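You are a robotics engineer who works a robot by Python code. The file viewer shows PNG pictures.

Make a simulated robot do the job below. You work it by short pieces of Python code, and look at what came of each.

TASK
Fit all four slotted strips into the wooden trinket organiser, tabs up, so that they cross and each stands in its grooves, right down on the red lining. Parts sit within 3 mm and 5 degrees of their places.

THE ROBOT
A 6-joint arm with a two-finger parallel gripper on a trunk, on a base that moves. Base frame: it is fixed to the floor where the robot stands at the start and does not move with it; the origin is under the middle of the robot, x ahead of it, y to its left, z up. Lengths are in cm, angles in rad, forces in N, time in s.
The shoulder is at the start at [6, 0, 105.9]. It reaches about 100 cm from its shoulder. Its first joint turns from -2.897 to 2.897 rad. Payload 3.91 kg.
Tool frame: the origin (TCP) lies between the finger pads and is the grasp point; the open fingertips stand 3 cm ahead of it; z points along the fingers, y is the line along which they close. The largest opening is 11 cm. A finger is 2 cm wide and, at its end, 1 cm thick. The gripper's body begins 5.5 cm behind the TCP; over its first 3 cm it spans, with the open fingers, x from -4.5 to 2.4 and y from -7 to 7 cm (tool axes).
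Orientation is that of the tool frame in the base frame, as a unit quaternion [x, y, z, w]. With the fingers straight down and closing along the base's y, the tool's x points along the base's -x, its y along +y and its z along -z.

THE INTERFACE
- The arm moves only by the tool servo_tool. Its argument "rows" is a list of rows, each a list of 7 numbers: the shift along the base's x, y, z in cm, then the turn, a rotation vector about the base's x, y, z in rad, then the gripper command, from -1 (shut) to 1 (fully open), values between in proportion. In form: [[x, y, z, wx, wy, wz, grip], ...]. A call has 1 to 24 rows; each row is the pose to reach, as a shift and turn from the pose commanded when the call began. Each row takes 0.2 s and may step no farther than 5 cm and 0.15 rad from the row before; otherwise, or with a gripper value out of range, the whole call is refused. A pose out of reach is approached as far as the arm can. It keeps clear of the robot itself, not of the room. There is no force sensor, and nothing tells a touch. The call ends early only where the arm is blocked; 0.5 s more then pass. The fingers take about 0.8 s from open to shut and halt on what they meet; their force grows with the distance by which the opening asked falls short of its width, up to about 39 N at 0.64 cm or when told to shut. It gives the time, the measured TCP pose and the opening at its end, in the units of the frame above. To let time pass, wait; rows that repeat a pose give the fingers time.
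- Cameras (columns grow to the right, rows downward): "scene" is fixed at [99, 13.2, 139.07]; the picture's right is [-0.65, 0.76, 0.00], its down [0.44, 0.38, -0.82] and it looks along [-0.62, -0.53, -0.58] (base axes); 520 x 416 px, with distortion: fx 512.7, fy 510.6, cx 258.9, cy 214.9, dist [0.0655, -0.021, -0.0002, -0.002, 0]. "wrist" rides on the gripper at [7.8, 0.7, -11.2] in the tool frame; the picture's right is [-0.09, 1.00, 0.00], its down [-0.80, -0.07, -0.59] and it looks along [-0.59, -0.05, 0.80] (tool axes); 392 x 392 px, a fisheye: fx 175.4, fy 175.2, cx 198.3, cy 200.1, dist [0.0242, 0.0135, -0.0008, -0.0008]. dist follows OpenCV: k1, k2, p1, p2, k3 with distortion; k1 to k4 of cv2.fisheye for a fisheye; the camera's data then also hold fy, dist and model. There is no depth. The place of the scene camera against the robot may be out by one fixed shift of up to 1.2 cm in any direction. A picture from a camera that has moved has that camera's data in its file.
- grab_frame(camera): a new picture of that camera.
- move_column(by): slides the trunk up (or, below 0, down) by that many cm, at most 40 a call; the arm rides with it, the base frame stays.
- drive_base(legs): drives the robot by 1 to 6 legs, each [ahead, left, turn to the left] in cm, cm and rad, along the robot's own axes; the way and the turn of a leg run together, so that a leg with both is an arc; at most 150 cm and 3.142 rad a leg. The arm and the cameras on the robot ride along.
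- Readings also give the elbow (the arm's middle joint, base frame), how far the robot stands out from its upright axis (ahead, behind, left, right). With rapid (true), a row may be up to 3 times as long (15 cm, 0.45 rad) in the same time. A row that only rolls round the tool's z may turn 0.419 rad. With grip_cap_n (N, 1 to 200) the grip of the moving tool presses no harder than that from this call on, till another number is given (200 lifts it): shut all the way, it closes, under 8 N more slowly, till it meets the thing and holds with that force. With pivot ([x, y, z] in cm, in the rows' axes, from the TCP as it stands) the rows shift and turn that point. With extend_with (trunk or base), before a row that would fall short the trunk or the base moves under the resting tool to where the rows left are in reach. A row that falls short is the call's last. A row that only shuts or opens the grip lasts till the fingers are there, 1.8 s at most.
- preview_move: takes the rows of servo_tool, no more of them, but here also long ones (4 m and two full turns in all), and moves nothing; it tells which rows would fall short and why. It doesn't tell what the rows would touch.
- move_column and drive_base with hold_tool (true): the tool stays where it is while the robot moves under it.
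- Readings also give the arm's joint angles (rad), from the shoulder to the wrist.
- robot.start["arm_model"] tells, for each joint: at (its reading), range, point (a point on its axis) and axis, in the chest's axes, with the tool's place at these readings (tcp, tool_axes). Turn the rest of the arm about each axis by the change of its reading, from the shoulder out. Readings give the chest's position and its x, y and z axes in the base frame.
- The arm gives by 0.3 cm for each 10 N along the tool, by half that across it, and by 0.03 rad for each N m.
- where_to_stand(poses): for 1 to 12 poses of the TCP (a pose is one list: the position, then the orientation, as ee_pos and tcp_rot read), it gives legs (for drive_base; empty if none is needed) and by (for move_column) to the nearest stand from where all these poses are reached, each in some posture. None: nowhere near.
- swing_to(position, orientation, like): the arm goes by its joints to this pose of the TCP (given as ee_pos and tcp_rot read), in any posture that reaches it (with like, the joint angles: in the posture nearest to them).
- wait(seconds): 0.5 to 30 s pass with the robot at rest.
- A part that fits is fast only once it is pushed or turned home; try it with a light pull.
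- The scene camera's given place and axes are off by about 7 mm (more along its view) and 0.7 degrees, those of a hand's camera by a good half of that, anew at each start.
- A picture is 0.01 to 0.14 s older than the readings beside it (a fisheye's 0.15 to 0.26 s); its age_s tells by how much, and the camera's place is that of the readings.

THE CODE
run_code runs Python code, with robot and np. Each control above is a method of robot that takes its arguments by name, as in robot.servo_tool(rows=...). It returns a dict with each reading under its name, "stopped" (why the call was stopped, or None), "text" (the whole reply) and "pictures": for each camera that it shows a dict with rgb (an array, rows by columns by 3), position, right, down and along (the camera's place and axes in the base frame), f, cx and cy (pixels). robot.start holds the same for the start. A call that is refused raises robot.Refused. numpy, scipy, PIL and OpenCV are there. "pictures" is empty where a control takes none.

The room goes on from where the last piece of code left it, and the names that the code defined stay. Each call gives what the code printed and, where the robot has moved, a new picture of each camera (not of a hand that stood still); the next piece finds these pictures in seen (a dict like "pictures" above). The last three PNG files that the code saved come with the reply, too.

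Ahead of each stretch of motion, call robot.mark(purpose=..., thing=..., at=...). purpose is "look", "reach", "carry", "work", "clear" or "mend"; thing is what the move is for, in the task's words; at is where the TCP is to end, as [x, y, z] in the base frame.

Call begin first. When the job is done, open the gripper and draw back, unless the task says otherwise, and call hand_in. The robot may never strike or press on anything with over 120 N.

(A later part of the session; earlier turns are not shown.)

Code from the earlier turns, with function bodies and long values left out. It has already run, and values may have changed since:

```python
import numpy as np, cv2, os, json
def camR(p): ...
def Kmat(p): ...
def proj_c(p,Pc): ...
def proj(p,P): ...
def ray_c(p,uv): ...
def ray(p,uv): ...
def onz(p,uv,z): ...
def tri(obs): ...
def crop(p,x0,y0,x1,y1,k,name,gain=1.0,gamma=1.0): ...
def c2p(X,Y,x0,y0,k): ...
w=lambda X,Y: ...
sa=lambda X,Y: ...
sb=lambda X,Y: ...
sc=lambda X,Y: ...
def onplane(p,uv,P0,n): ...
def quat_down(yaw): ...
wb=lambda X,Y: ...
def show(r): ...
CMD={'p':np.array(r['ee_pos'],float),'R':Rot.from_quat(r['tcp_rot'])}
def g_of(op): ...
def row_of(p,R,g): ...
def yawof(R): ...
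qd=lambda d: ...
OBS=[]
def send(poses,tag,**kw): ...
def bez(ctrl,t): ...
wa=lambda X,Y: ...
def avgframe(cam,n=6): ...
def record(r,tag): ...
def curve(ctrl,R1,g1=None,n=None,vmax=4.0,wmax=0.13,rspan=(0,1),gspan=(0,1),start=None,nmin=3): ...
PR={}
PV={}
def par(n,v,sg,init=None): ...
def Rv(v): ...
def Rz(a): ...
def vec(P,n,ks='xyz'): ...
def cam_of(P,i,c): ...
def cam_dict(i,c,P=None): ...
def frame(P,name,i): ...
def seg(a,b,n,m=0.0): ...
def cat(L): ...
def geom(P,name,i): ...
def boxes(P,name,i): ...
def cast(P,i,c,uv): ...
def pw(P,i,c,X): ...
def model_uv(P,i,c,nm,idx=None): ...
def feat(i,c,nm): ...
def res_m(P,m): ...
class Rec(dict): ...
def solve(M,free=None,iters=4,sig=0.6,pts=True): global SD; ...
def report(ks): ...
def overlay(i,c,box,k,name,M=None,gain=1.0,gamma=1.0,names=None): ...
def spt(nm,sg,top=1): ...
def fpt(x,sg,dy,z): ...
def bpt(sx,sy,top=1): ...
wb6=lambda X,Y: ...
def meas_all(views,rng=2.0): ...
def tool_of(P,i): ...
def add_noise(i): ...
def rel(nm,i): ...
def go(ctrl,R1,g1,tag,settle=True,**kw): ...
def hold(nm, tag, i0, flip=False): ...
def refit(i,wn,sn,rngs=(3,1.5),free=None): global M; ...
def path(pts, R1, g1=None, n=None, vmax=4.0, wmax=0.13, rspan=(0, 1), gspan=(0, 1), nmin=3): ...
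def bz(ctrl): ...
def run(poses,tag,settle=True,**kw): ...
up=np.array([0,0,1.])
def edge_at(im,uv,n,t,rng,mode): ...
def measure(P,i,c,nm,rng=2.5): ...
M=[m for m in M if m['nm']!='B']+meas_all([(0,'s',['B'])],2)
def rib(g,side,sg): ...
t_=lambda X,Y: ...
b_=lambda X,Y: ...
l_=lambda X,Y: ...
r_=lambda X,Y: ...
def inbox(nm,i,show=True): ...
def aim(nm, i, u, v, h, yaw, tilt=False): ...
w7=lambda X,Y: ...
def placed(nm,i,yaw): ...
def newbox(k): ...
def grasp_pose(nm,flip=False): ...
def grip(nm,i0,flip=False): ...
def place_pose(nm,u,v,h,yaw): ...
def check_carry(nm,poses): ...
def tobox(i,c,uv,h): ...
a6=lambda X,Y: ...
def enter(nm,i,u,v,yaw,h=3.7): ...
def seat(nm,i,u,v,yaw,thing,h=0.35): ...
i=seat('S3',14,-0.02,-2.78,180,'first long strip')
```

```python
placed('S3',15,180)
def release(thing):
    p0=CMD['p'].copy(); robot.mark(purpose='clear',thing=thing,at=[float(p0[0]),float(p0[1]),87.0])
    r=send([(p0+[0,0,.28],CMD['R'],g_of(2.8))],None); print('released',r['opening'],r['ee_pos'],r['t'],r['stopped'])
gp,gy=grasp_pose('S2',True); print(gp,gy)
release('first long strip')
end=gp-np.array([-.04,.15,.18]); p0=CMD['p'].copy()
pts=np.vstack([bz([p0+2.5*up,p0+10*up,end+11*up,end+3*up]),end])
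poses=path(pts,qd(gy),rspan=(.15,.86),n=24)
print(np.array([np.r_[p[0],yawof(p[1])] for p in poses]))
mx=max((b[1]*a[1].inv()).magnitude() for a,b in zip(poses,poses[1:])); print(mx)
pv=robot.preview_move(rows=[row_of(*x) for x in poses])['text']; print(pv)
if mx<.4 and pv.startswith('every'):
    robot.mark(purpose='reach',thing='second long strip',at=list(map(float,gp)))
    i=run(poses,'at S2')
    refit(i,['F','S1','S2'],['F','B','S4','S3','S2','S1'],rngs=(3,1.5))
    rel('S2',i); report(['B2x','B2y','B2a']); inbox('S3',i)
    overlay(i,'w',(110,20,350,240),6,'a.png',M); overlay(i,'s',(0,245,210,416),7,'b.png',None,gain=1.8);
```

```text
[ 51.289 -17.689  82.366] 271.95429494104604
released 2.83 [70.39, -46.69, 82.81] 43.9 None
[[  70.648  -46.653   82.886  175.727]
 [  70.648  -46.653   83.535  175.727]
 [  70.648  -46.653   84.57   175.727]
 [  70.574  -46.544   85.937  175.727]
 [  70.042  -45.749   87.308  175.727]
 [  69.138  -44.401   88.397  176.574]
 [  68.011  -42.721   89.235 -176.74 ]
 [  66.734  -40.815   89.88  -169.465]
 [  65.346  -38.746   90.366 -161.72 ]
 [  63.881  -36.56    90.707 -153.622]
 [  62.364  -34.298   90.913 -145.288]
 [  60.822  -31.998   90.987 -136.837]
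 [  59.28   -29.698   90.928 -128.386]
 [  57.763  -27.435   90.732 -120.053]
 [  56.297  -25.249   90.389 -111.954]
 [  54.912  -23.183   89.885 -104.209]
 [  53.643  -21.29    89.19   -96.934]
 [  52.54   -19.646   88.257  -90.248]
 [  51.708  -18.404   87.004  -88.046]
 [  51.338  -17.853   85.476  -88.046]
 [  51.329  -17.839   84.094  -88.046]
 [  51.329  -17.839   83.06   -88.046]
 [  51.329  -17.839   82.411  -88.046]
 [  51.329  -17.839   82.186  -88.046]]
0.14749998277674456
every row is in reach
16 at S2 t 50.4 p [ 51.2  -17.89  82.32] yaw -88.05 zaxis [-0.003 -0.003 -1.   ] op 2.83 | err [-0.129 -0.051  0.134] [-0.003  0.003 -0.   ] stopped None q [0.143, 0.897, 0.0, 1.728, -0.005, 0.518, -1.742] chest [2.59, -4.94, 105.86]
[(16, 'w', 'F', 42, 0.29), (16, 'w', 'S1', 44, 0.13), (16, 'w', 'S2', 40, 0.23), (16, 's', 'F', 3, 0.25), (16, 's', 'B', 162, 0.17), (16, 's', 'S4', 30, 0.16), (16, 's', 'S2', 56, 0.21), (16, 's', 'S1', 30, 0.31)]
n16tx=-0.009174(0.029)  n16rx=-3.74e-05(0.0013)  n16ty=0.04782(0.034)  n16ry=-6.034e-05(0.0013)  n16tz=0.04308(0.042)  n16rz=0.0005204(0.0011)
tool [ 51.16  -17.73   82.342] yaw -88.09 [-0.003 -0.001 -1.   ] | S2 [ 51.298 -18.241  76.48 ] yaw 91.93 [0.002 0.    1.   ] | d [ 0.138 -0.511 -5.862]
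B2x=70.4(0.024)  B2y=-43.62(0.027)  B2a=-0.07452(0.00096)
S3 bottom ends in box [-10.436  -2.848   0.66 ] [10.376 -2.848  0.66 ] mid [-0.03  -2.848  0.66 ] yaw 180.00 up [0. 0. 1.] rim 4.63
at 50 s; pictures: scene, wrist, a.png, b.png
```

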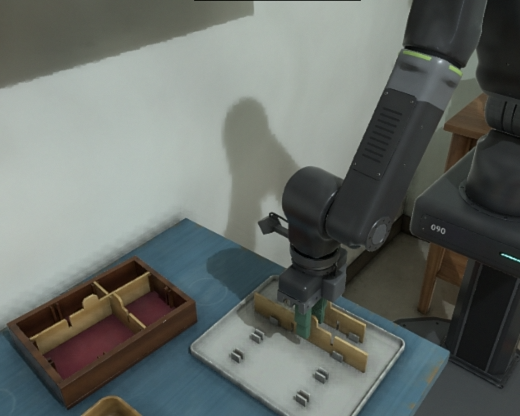

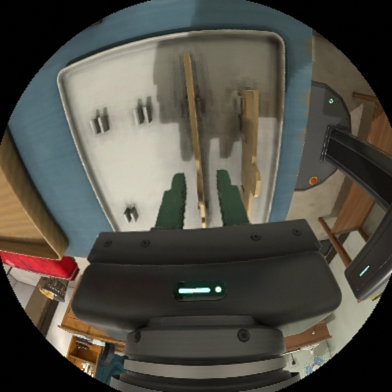

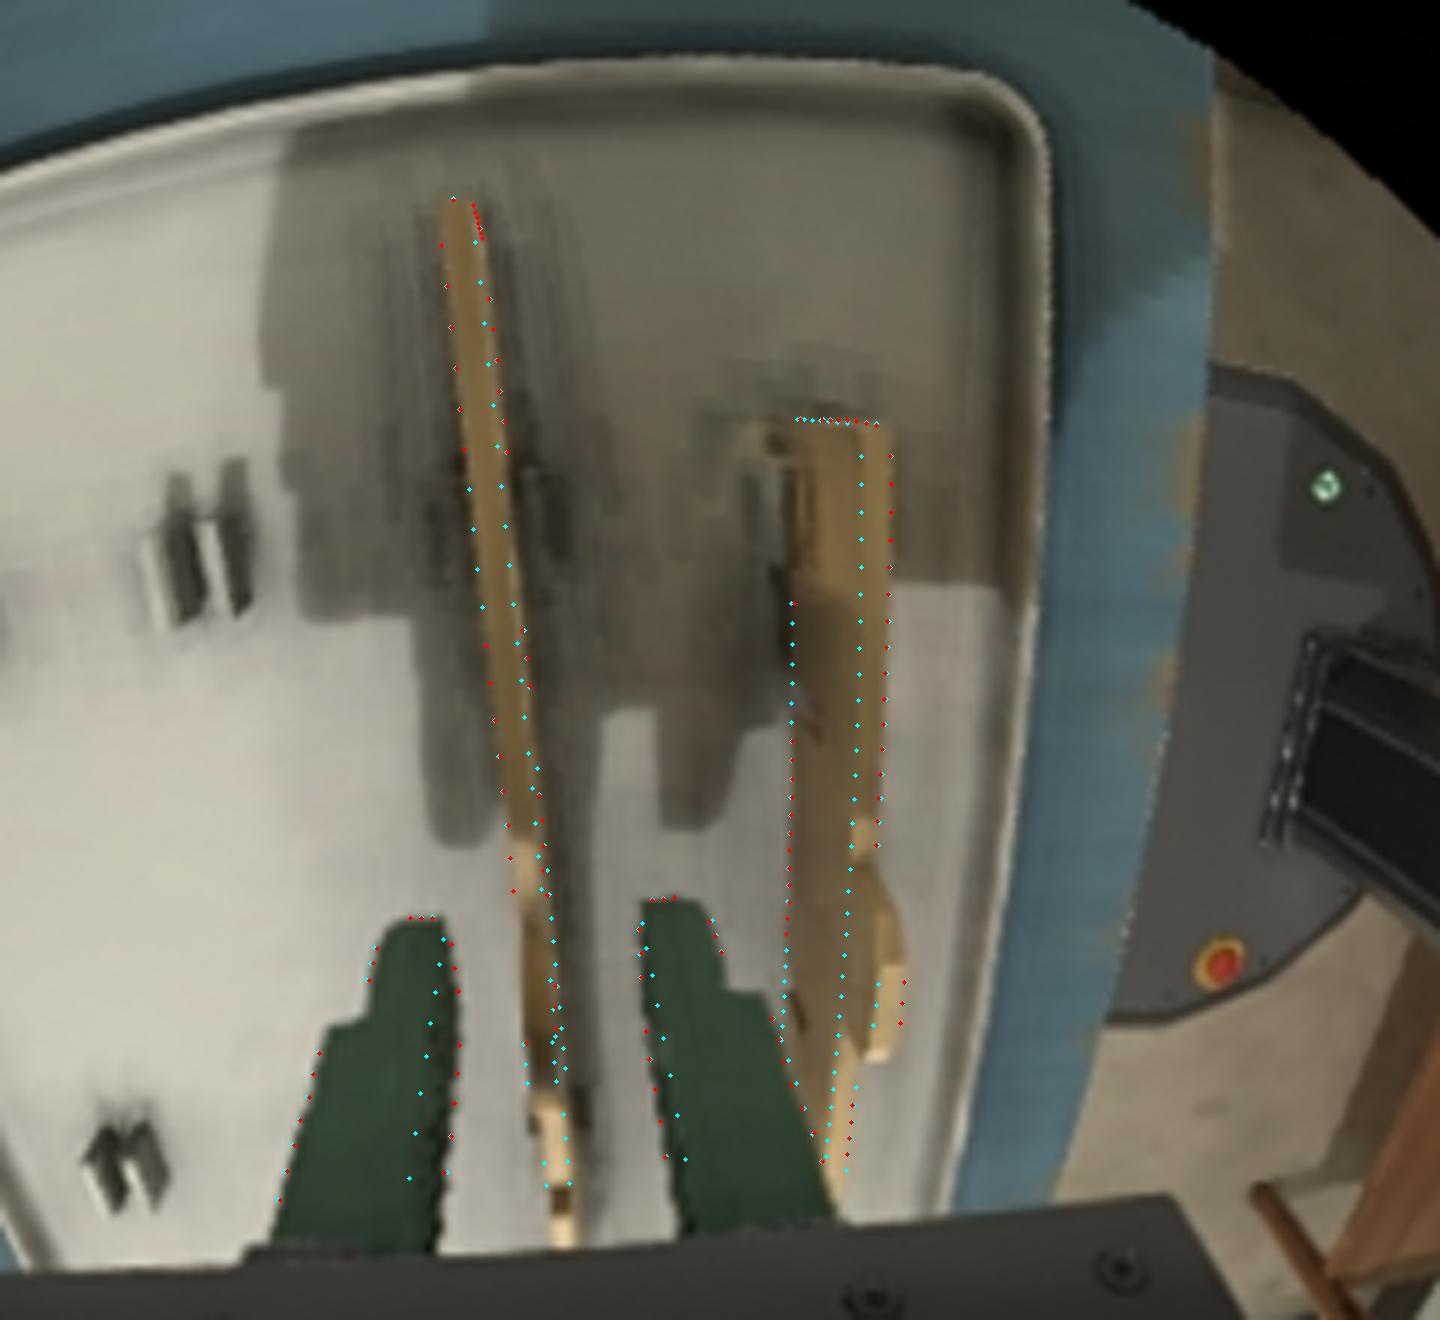

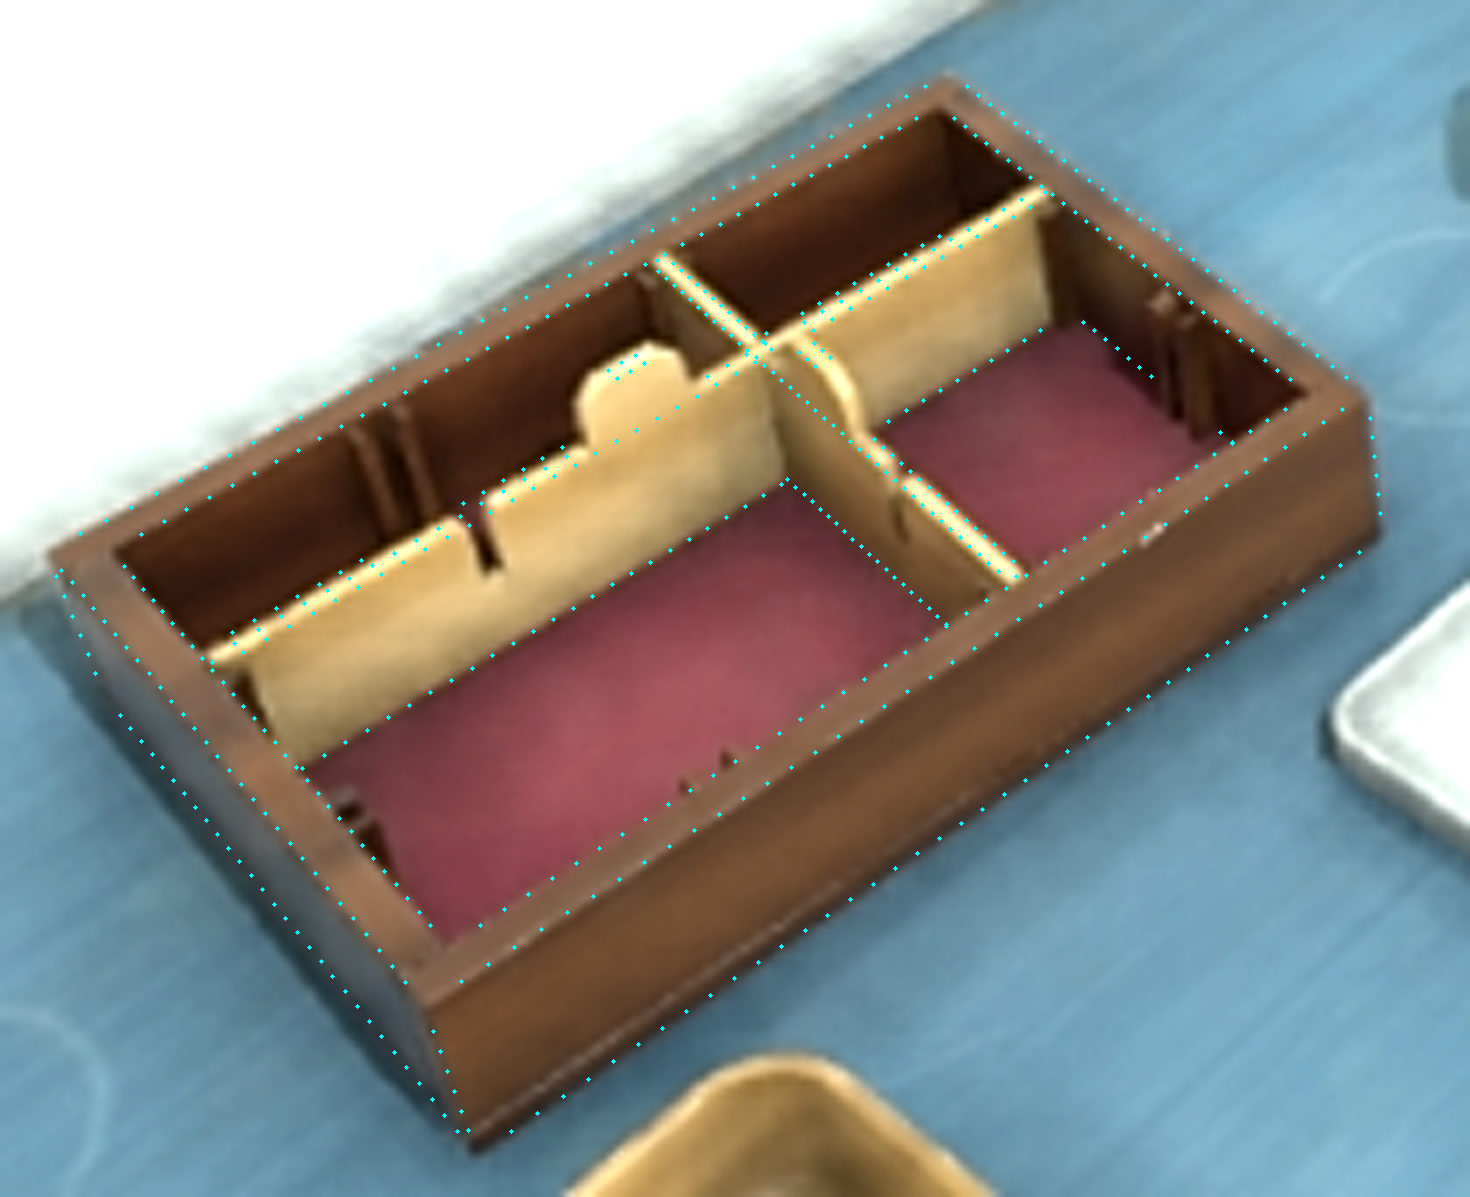

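```python
i=grip('S2',16,True)
refit(i,['F','S1','S2'],['F','S2'],rngs=(2.5,1.5))
report([k for k in PR if k.startswith('S2h')]); rel('S2',i)
overlay(i,'w',(110,20,350,240),6,'a.png',M);
pe,Re=place_pose('S2',0,PV['gv'],5.3,0); print(pe,yawof(Re))
end=pe-np.array([-.03,.18,-.03]); p0=CMD['p'].copy()
pts=np.vstack([bz([p0+4.5*up,p0+13*up,end+7*up,end+2*up]),end])
poses=path(pts,Re,rspan=(.165,.89),n=24)
check_carry('S2',poses)
print(max((b[1]*a[1].inv()).magnitude() for a,b in zip(poses,poses[1:])))
print(robot.preview_move(rows=[row_of(*x) for x in poses])['text'])
```

```text
lateral [ 0.135  0.005 -0.   ] dyaw 0.00043259062228528933
17 grip S2 t 51.6 p [ 51.27 -17.76  82.22] yaw -88.05 zaxis [-0.003 -0.003 -1.   ] op 0.32 | err [-0.194  0.074  0.034] [-0.003  0.003 -0.   ] stopped None q [0.141, 0.901, 0.0, 1.723, -0.005, 0.522, -1.742] chest [2.59, -4.94, 105.86]
[(17, 'w', 'F', 34, 0.38), (17, 'w', 'S1', 49, 0.15), (17, 'w', 'S2', 45, 0.19), (17, 's', 'S2', 61, 0.15)]
n17tx=0.03146(0.032)  n17rx=-9.964e-05(0.0013)  n17ty=-0.001255(0.033)  n17ry=-0.0001221(0.0013)  n17tz=0.0213(0.059)  n17rz=-0.0001376(0.0012)
S2htx=0.5269(0.033)  S2hty=0.006203(0.016)  S2htz=5.748(0.065)  S2hrx=-0.00242(0.003)  S2hry=-0.001047(0.0044)  S2hrz=-0.001118(0.002)
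tool [ 51.288 -17.715  82.22 ] yaw -88.09 [-0.002 -0.002 -1.   ] | S2 [ 51.287 -18.251  76.473] yaw 91.97 [0.005 0.001 1.   ] | d [-0.001 -0.536 -5.747]
[ 71.132 -40.872  87.217] 175.73177001402405
[ 51.46 -17.83  82.39] yaw -88.0 [51.1 -8.  76.6] [ 51.8 -28.8  76.6]
[ 51.46 -17.83  82.99] yaw -88.0 [51.1 -8.  77.2] [ 51.8 -28.8  77.2]
[ 51.46 -17.83  83.93] yaw -88.0 [51.1 -8.  78.2] [ 51.8 -28.8  78.2]
[ 51.46 -17.83  85.2 ] yaw -88.0 [51.1 -8.  79.5] [ 51.8 -28.8  79.5]
[ 51.47 -17.84  86.75] yaw -88.0 [51.1 -8.  81. ] [ 51.8 -28.8  81. ]
[ 51.79 -18.21  88.45] yaw -88.0 [51.4 -8.3 82.7] [ 52.2 -29.1  82.7]
[ 52.67 -19.26  89.9 ] yaw -93.4 [53.3 -9.4 84.2] [ 52.  -30.2  84.2]
[ 53.9  -20.7   90.98] yaw -100.6 [ 55.7 -11.   85.2] [ 51.9 -31.5  85.2]
[ 55.31 -22.37  91.76] yaw -108.1 [ 58.4 -13.   86. ] [ 51.9 -32.8  86. ]
[ 56.84 -24.17  92.32] yaw -116.1 [ 61.2 -15.3  86.6] [ 52.  -34.   86.6]
[ 58.44 -26.06  92.71] yaw -124.2 [ 64.  -17.9  87. ] [ 52.3 -35.1  87. ]
[ 60.07 -27.98  92.94] yaw -132.5 [ 66.7 -20.7  87.2] [ 52.7 -36.   87.2]
[ 61.71 -29.92  93.04] yaw -140.8 [ 69.4 -23.7  87.3] [ 53.2 -36.8  87.3]
[ 63.33 -31.82  93.02] yaw -148.9 [ 71.8 -26.7  87.3] [ 54.  -37.5  87.3]
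[ 64.9  -33.67  92.88] yaw -156.9 [ 74.  -29.8  87.1] [ 54.8 -38.   87.1]
[ 66.4  -35.44  92.62] yaw -164.5 [ 75.9 -32.8  86.9] [ 55.9 -38.4  86.9]
[ 67.79 -37.08  92.25] yaw -171.6 [ 77.6 -35.6  86.5] [ 57.  -38.7  86.5]
[ 69.05 -38.56  91.75] yaw -178.1 [ 78.9 -38.2  86. ] [ 58.1 -38.9  86. ]
[ 70.12 -39.83  91.08] yaw 176.0 [ 80.  -40.5  85.3] [ 59.2 -39.1  85.3]
[ 70.92 -40.77  90.17] yaw 175.7 [ 80.8 -41.5  84.4] [ 60.  -39.9  84.4]
[ 71.16 -41.05  89.  ] yaw 175.7 [ 81.  -41.8  83.2] [ 60.3 -40.2  83.2]
[ 71.16 -41.05  88.05] yaw 175.7 [ 81.  -41.8  82.3] [ 60.3 -40.2  82.3]
[ 71.16 -41.05  87.45] yaw 175.7 [ 81.  -41.8  81.7] [ 60.3 -40.2  81.7]
[ 71.16 -41.05  87.25] yaw 175.7 [ 81.  -41.8  81.5] [ 60.3 -40.2  81.5]
0.1444407219697607
every row is in reach
at 52 s; pictures: scene, wrist, a.png
```

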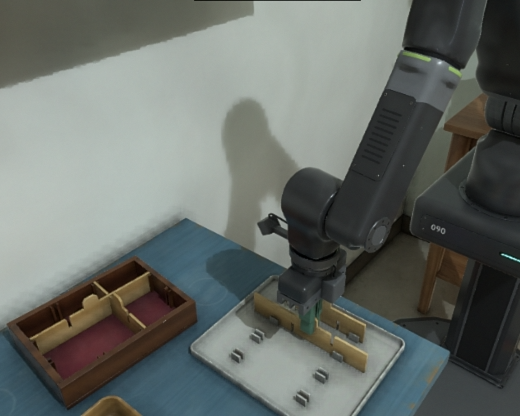

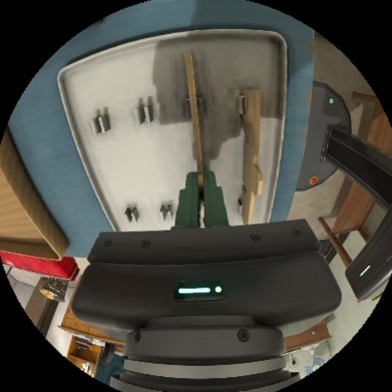

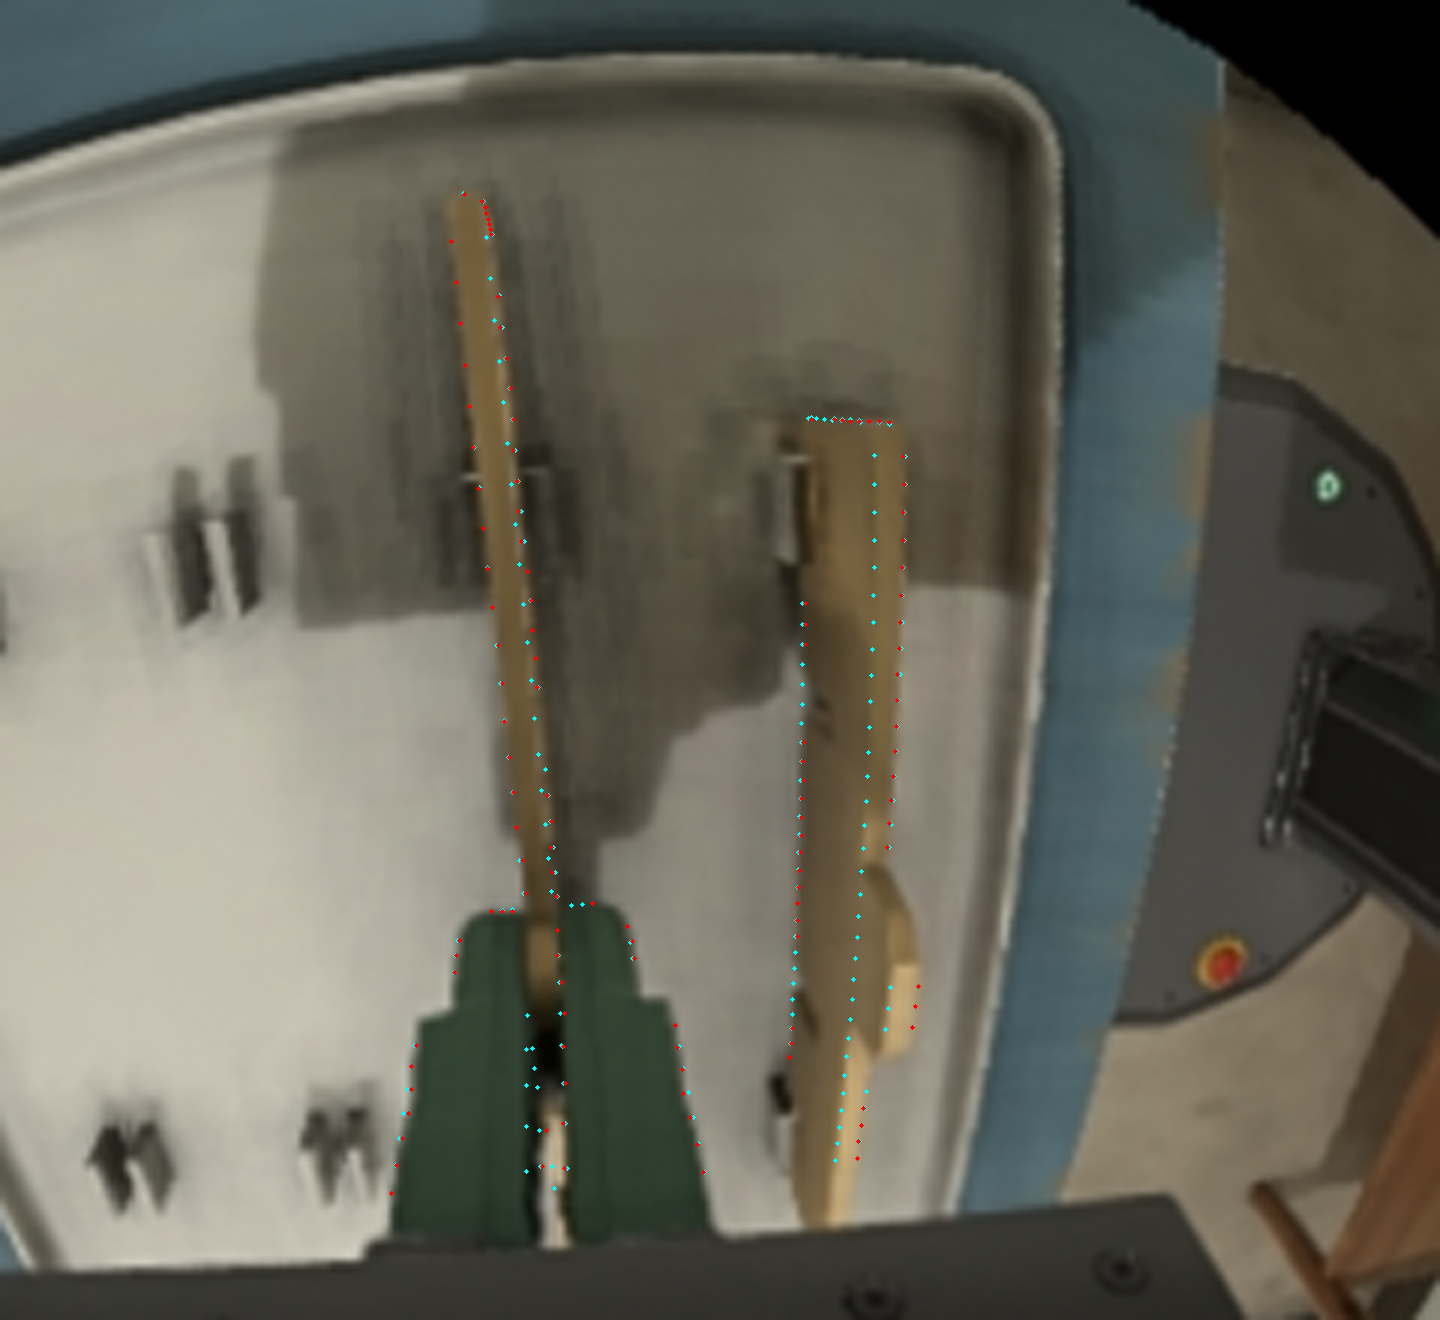

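```python
robot.mark(purpose='carry',thing='second long strip',at=[71.1,-40.9,82.6])
i=run(poses,'S2 above rim')
refit(i,['F','B','S2','S3','S4'],['F','B','S2','S3','S4'],rngs=(3,2,1.5))
inbox('S2',i); inbox('S3',i); inbox('S4',i); report(['gv','B2x','B2y','B2a']+[k for k in PR if k.startswith('S2h')])
overlay(i,'w',(50,20,300,235),6,'a.png',M,gain=1.4); overlay(i,'s',(0,225,200,395),8,'c.png',M,gain=1.6);
```

```text
18 S2 above rim t 57.7 p [ 71.23 -41.09  87.21] yaw 175.99 zaxis [ 0.002 -0.    -1.   ] op 0.32 | err [ 0.068 -0.038 -0.037] [-0.    -0.002  0.004] stopped None q [0.429, 1.248, 0.0, 0.649, -0.002, 1.237, -0.36] chest [2.63, -5.25, 105.95]
[(18, 'w', 'F', 36, 0.53), (18, 'w', 'B', 180, 0.19), (18, 'w', 'S2', 30, 0.17), (18, 'w', 'S3', 59, 0.22), (18, 'w', 'S4', 50, 0.34), (18, 's', 'F', 7, 0.45), (18, 's', 'B', 94, 0.19), (18, 's', 'S2', 39, 0.11), (18, 's', 'S4', 25, 0.17)]
n18tx=-0.06573(0.025)  n18rx=-0.0001161(0.0012)  n18ty=0.06461(0.026)  n18ry=0.0001064(0.0011)  n18tz=0.06573(0.027)  n18rz=-0.0005927(0.00087)
S2 bottom ends in box [10.47   2.793  5.307] [-10.346   2.678   5.233] mid [0.062 2.735 5.27 ] yaw 0.32 up [-0.004 -0.003  1.   ] rim 4.61
S3 bottom ends in box [-10.438  -2.816   0.705] [10.378 -2.828  0.691] mid [-0.03  -2.822  0.698] yaw 179.97 up [ 0.001 -0.02   1.   ] rim 4.61
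S4 bottom ends in box [-2.611  7.406  0.767] [-2.579 -7.422  0.663] mid [-2.595 -0.008  0.715] yaw 90.12 up [ 0.006 -0.007  1.   ] rim 4.61
gv=2.802(0.021)  B2x=70.4(0.023)  B2y=-43.63(0.025)  B2a=-0.07448(0.00092)  S2htx=0.5317(0.027)  S2hty=0.007415(0.012)  S2htz=5.752(0.053)  S2hrx=-0.004093(0.0026)  S2hry=-0.0005298(0.0029)  S2hrz=-0.001201(0.0015)
at 58 s; pictures: scene, wrist, a.png, c.png
```

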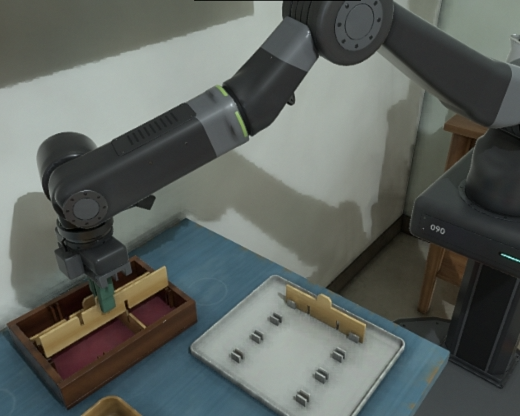

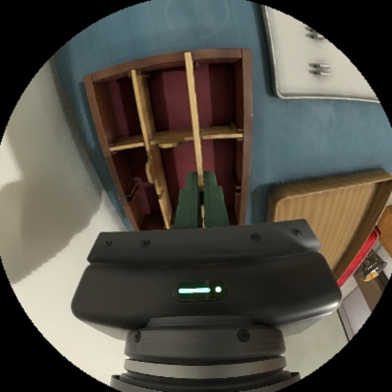

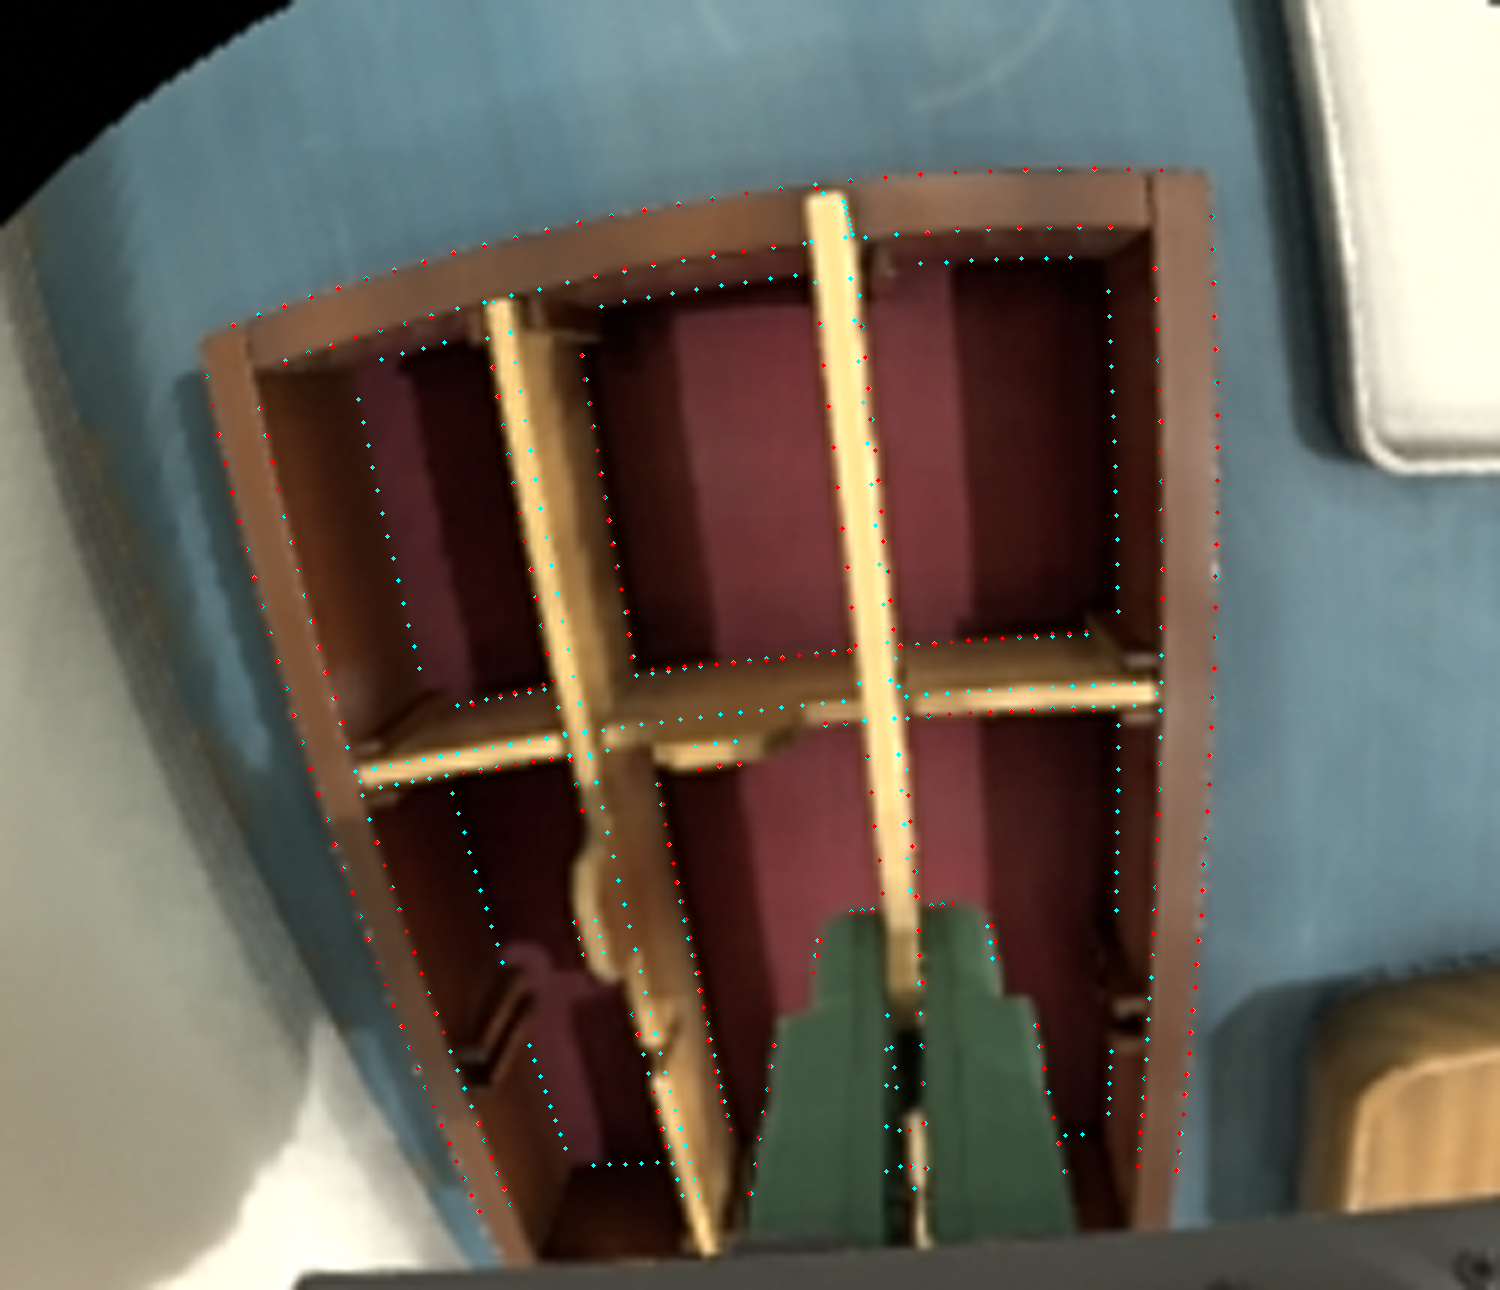

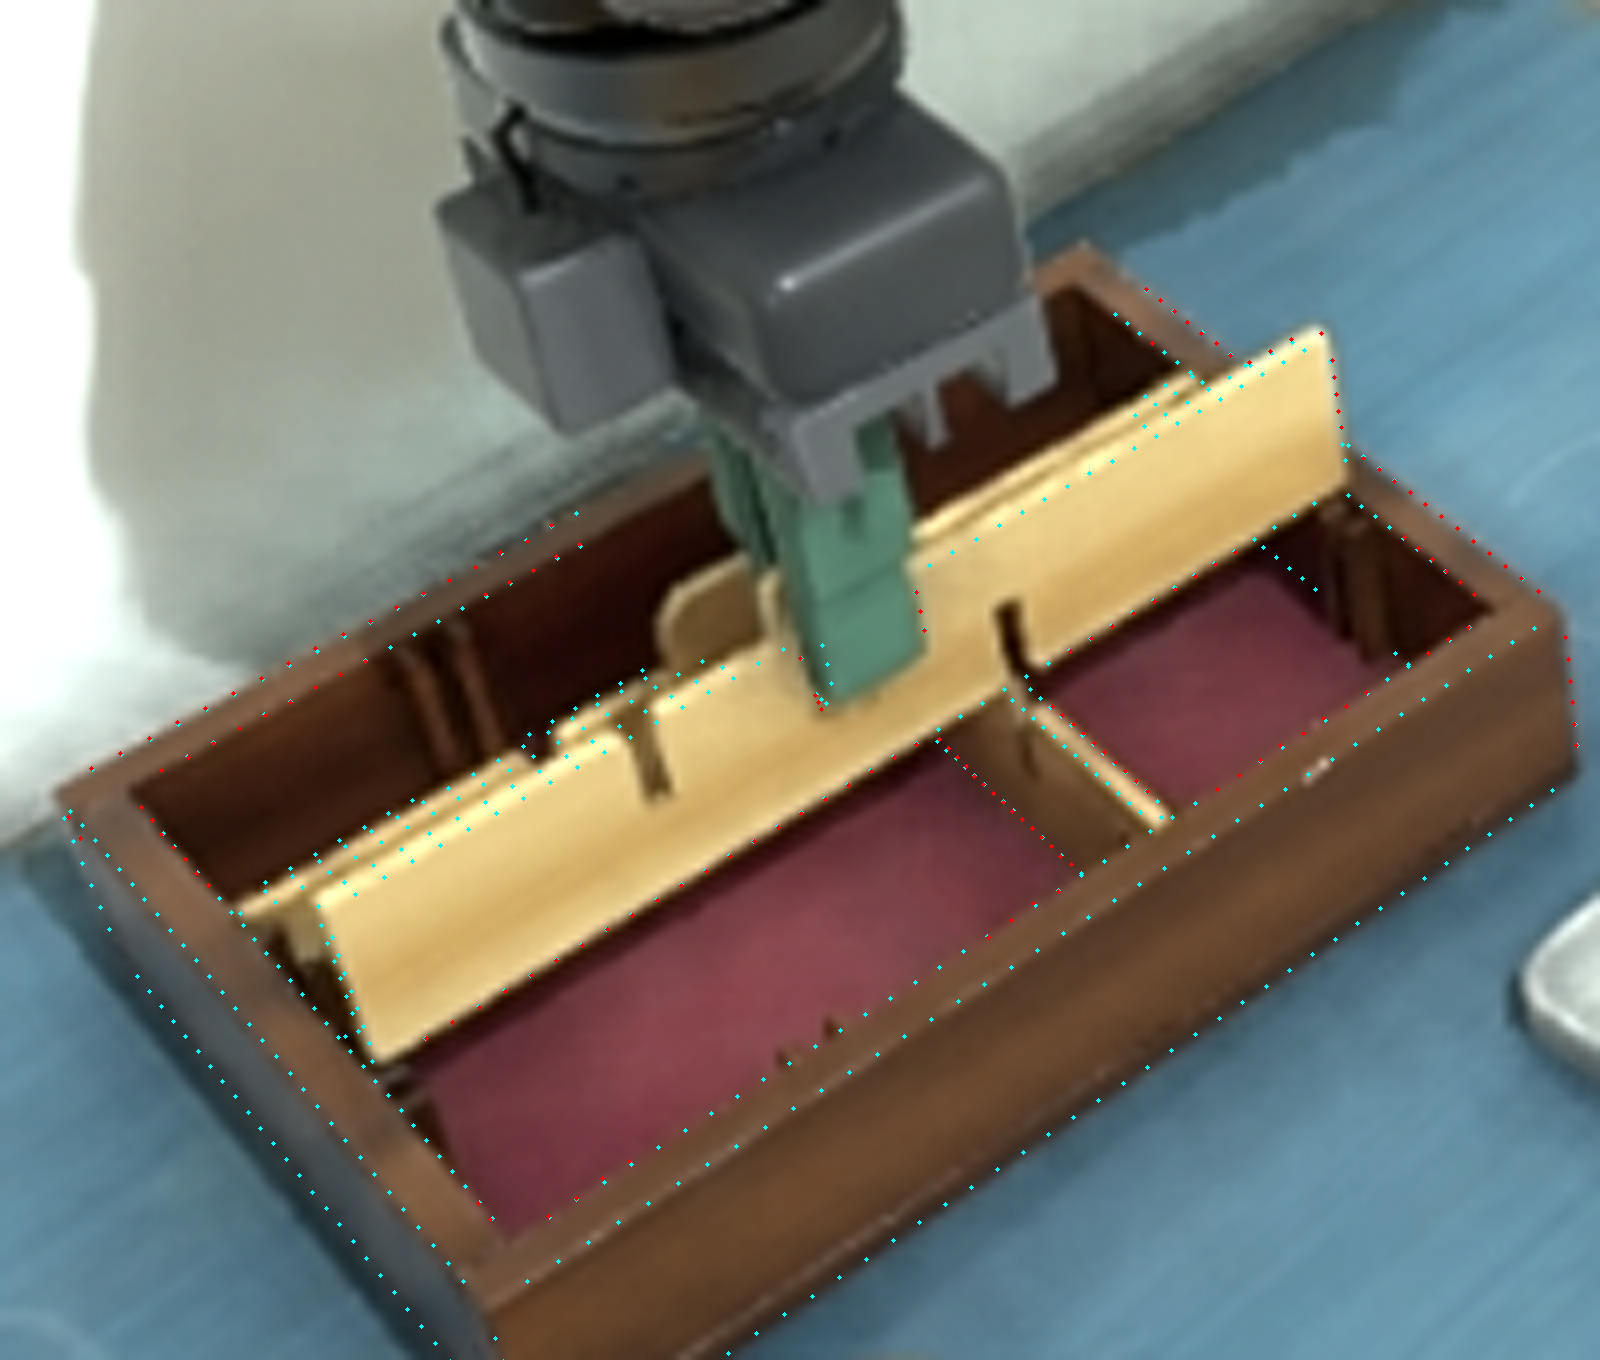

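```python
i=enter('S2',18,0.015,2.80,0.0)
refit(i,['F','B','S2','S3','S4'],['F','B','S2','S3','S4'],rngs=(3,1.5))
inbox('S2',i); report(['B2x','B2y','B2a']+[k for k in PR if k.startswith('S2h')])
overlay(i,'w',(50,20,300,235),6,'a.png',None,gain=1.4); overlay(i,'s',(0,225,200,395),8,'c.png',None,gain=1.6);
```

```text
shift [-0.042  0.065 -1.57 ] turn [ 0.     0.    -0.005]
19 S2 entered t 59.8 p [ 71.14 -40.94  85.73] yaw 175.64 zaxis [-0.    -0.006 -1.   ] op 0.32 | err [0.02  0.047 0.053] [-0.006  0.     0.004] stopped None q [0.428, 1.264, 0.0, 0.661, -0.005, 1.211, -0.349] chest [2.64, -5.27, 105.95]
[(19, 'w', 'F', 36, 0.54), (19, 'w', 'B', 168, 0.21), (19, 'w', 'S2', 31, 0.21), (19, 'w', 'S3', 37, 0.25), (19, 'w', 'S4', 46, 0.33), (19, 's', 'F', 7, 0.49), (19, 's', 'B', 93, 0.19), (19, 's', 'S2', 39, 0.09), (19, 's', 'S3', 1, 0.13), (19, 's', 'S4', 18, 0.07)]
n19tx=-0.03328(0.023)  n19rx=-2.357e-05(0.0012)  n19ty=0.007195(0.024)  n19ry=-0.00041(0.0011)  n19tz=-0.0162(0.025)  n19rz=-0.0002418(0.00084)
S2 bottom ends in box [10.346  2.795  3.818] [-10.465   2.83    3.775] mid [-0.059  2.813  3.796] yaw -0.10 up [-0.002  0.002  1.   ] rim 4.61
B2x=70.41(0.022)  B2y=-43.62(0.024)  B2a=-0.07452(0.0009)  S2htx=0.5385(0.024)  S2hty=0.003405(0.01)  S2htz=5.749(0.051)  S2hrx=-0.004359(0.0024)  S2hry=-0.0004652(0.0025)  S2hrz=-0.001248(0.0014)
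at 60 s; pictures: scene, wrist, a.png, c.png
```

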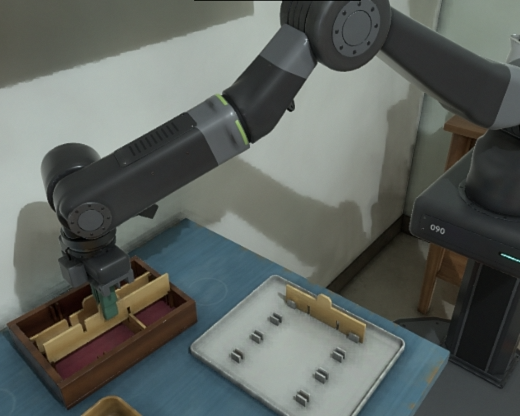

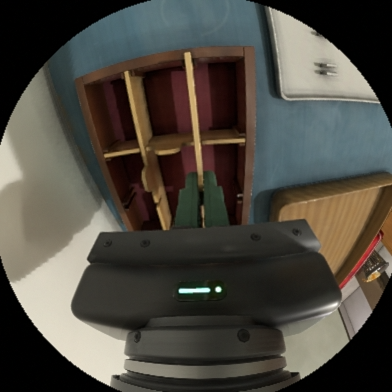

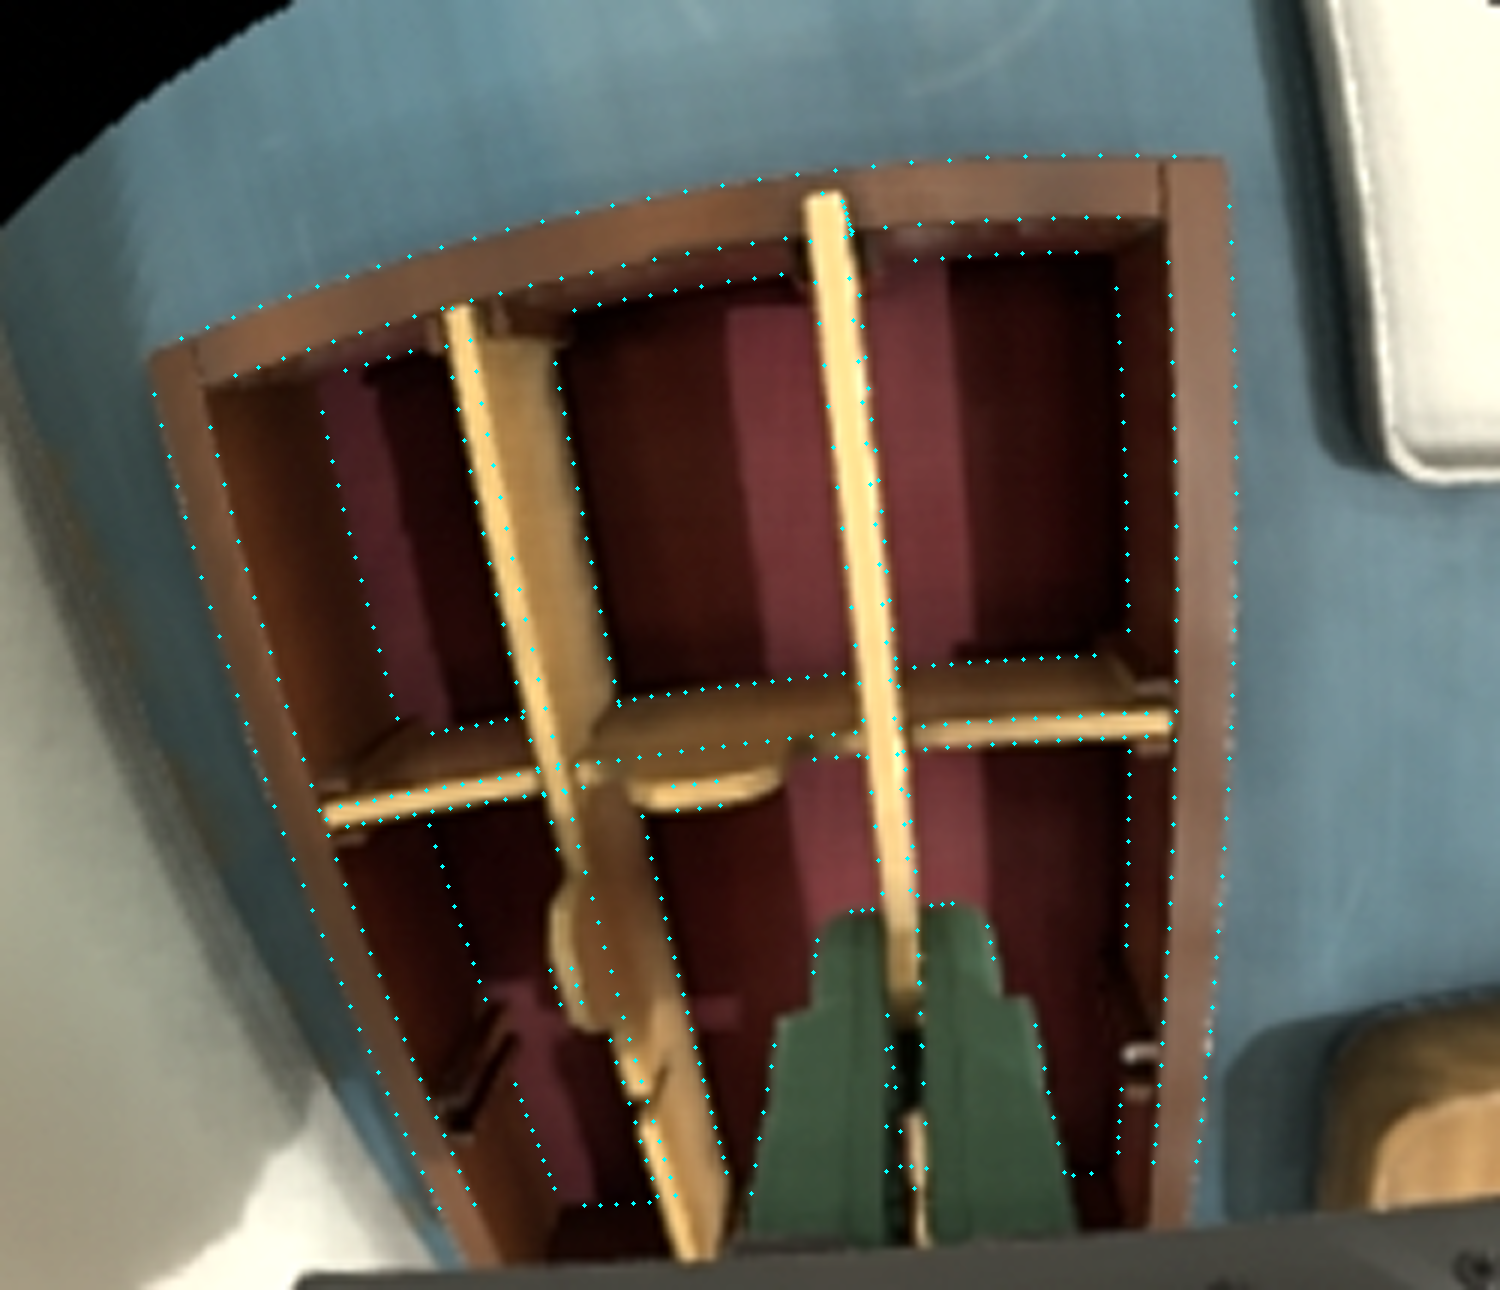

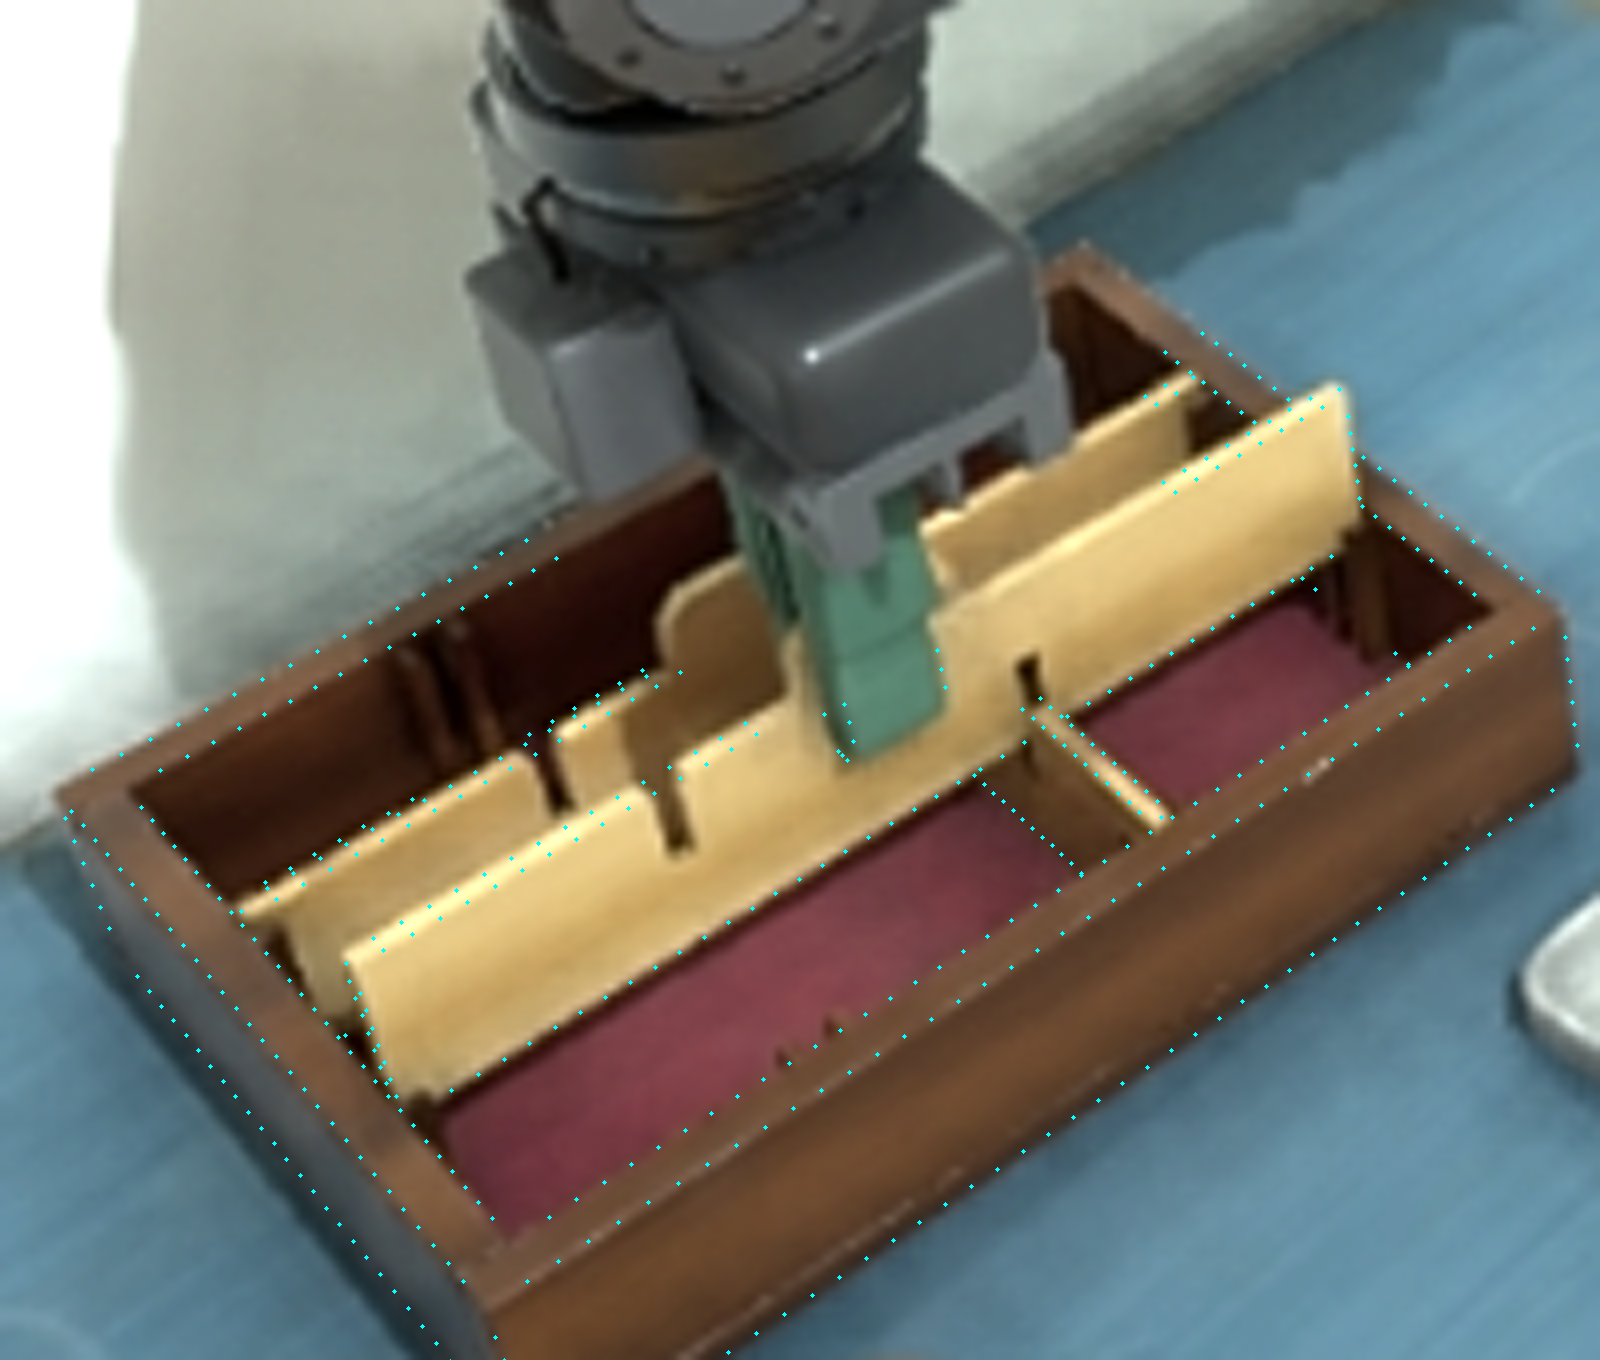

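```python
i=seat('S2',19,-0.015,2.81,0,'second long strip')
refit(i,['F','B','S2','S3','S4'],['F','B','S2','S3','S4'],rngs=(3,1.5))
inbox('S2',i); report(['B2x','B2y','B2a']+[k for k in PR if k.startswith('S2h')])
overlay(i,'w',(40,20,300,235),6,'a.png',None,gain=1.4); overlay(i,'s',(0,225,200,395),8,'c.png',None,gain=1.6);
```

```text
shift [ 0.044 -0.005 -3.446] turn [0.    0.    0.002]
20 S2 down t 62.1 p [ 71.13 -40.89  82.66] yaw 175.64 zaxis [-0.002 -0.004 -1.   ] op 0.32 | err [-0.034  0.102  0.429] [-0.004  0.002  0.004] stopped None q [0.429, 1.314, 0.0, 0.649, -0.003, 1.176, -0.351] chest [2.58, -5.23, 105.96]
[(20, 'w', 'F', 35, 0.55), (20, 'w', 'B', 152, 0.18), (20, 'w', 'S2', 30, 0.33), (20, 'w', 'S3', 47, 0.13), (20, 'w', 'S4', 40, 0.26), (20, 's', 'F', 4, 0.55), (20, 's', 'B', 100, 0.17), (20, 's', 'S2', 16, 0.23), (20, 's', 'S3', 19, 0.11), (20, 's', 'S4', 2, 0.06)]
n20tx=0.008917(0.022)  n20rx=0.0007875(0.0012)  n20ty=-0.03382(0.022)  n20ry=-0.001118(0.0011)  n20tz=-0.04553(0.024)  n20rz=-0.000835(0.00082)
S2 bottom ends in box [10.351  2.759  0.68 ] [-10.457   2.808   0.671] mid [-0.053  2.784  0.675] yaw -0.14 up [-0.    -0.002  1.   ] rim 4.62
B2x=70.4(0.021)  B2y=-43.62(0.023)  B2a=-0.07445(0.00088)  S2htx=0.5383(0.024)  S2hty=-0.0002651(0.0099)  S2htz=5.738(0.05)  S2hrx=-0.005129(0.0023)  S2hry=-0.0009236(0.0023)  S2hrz=-0.001197(0.0014)
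at 62 s; pictures: scene, wrist, a.png, c.png
```

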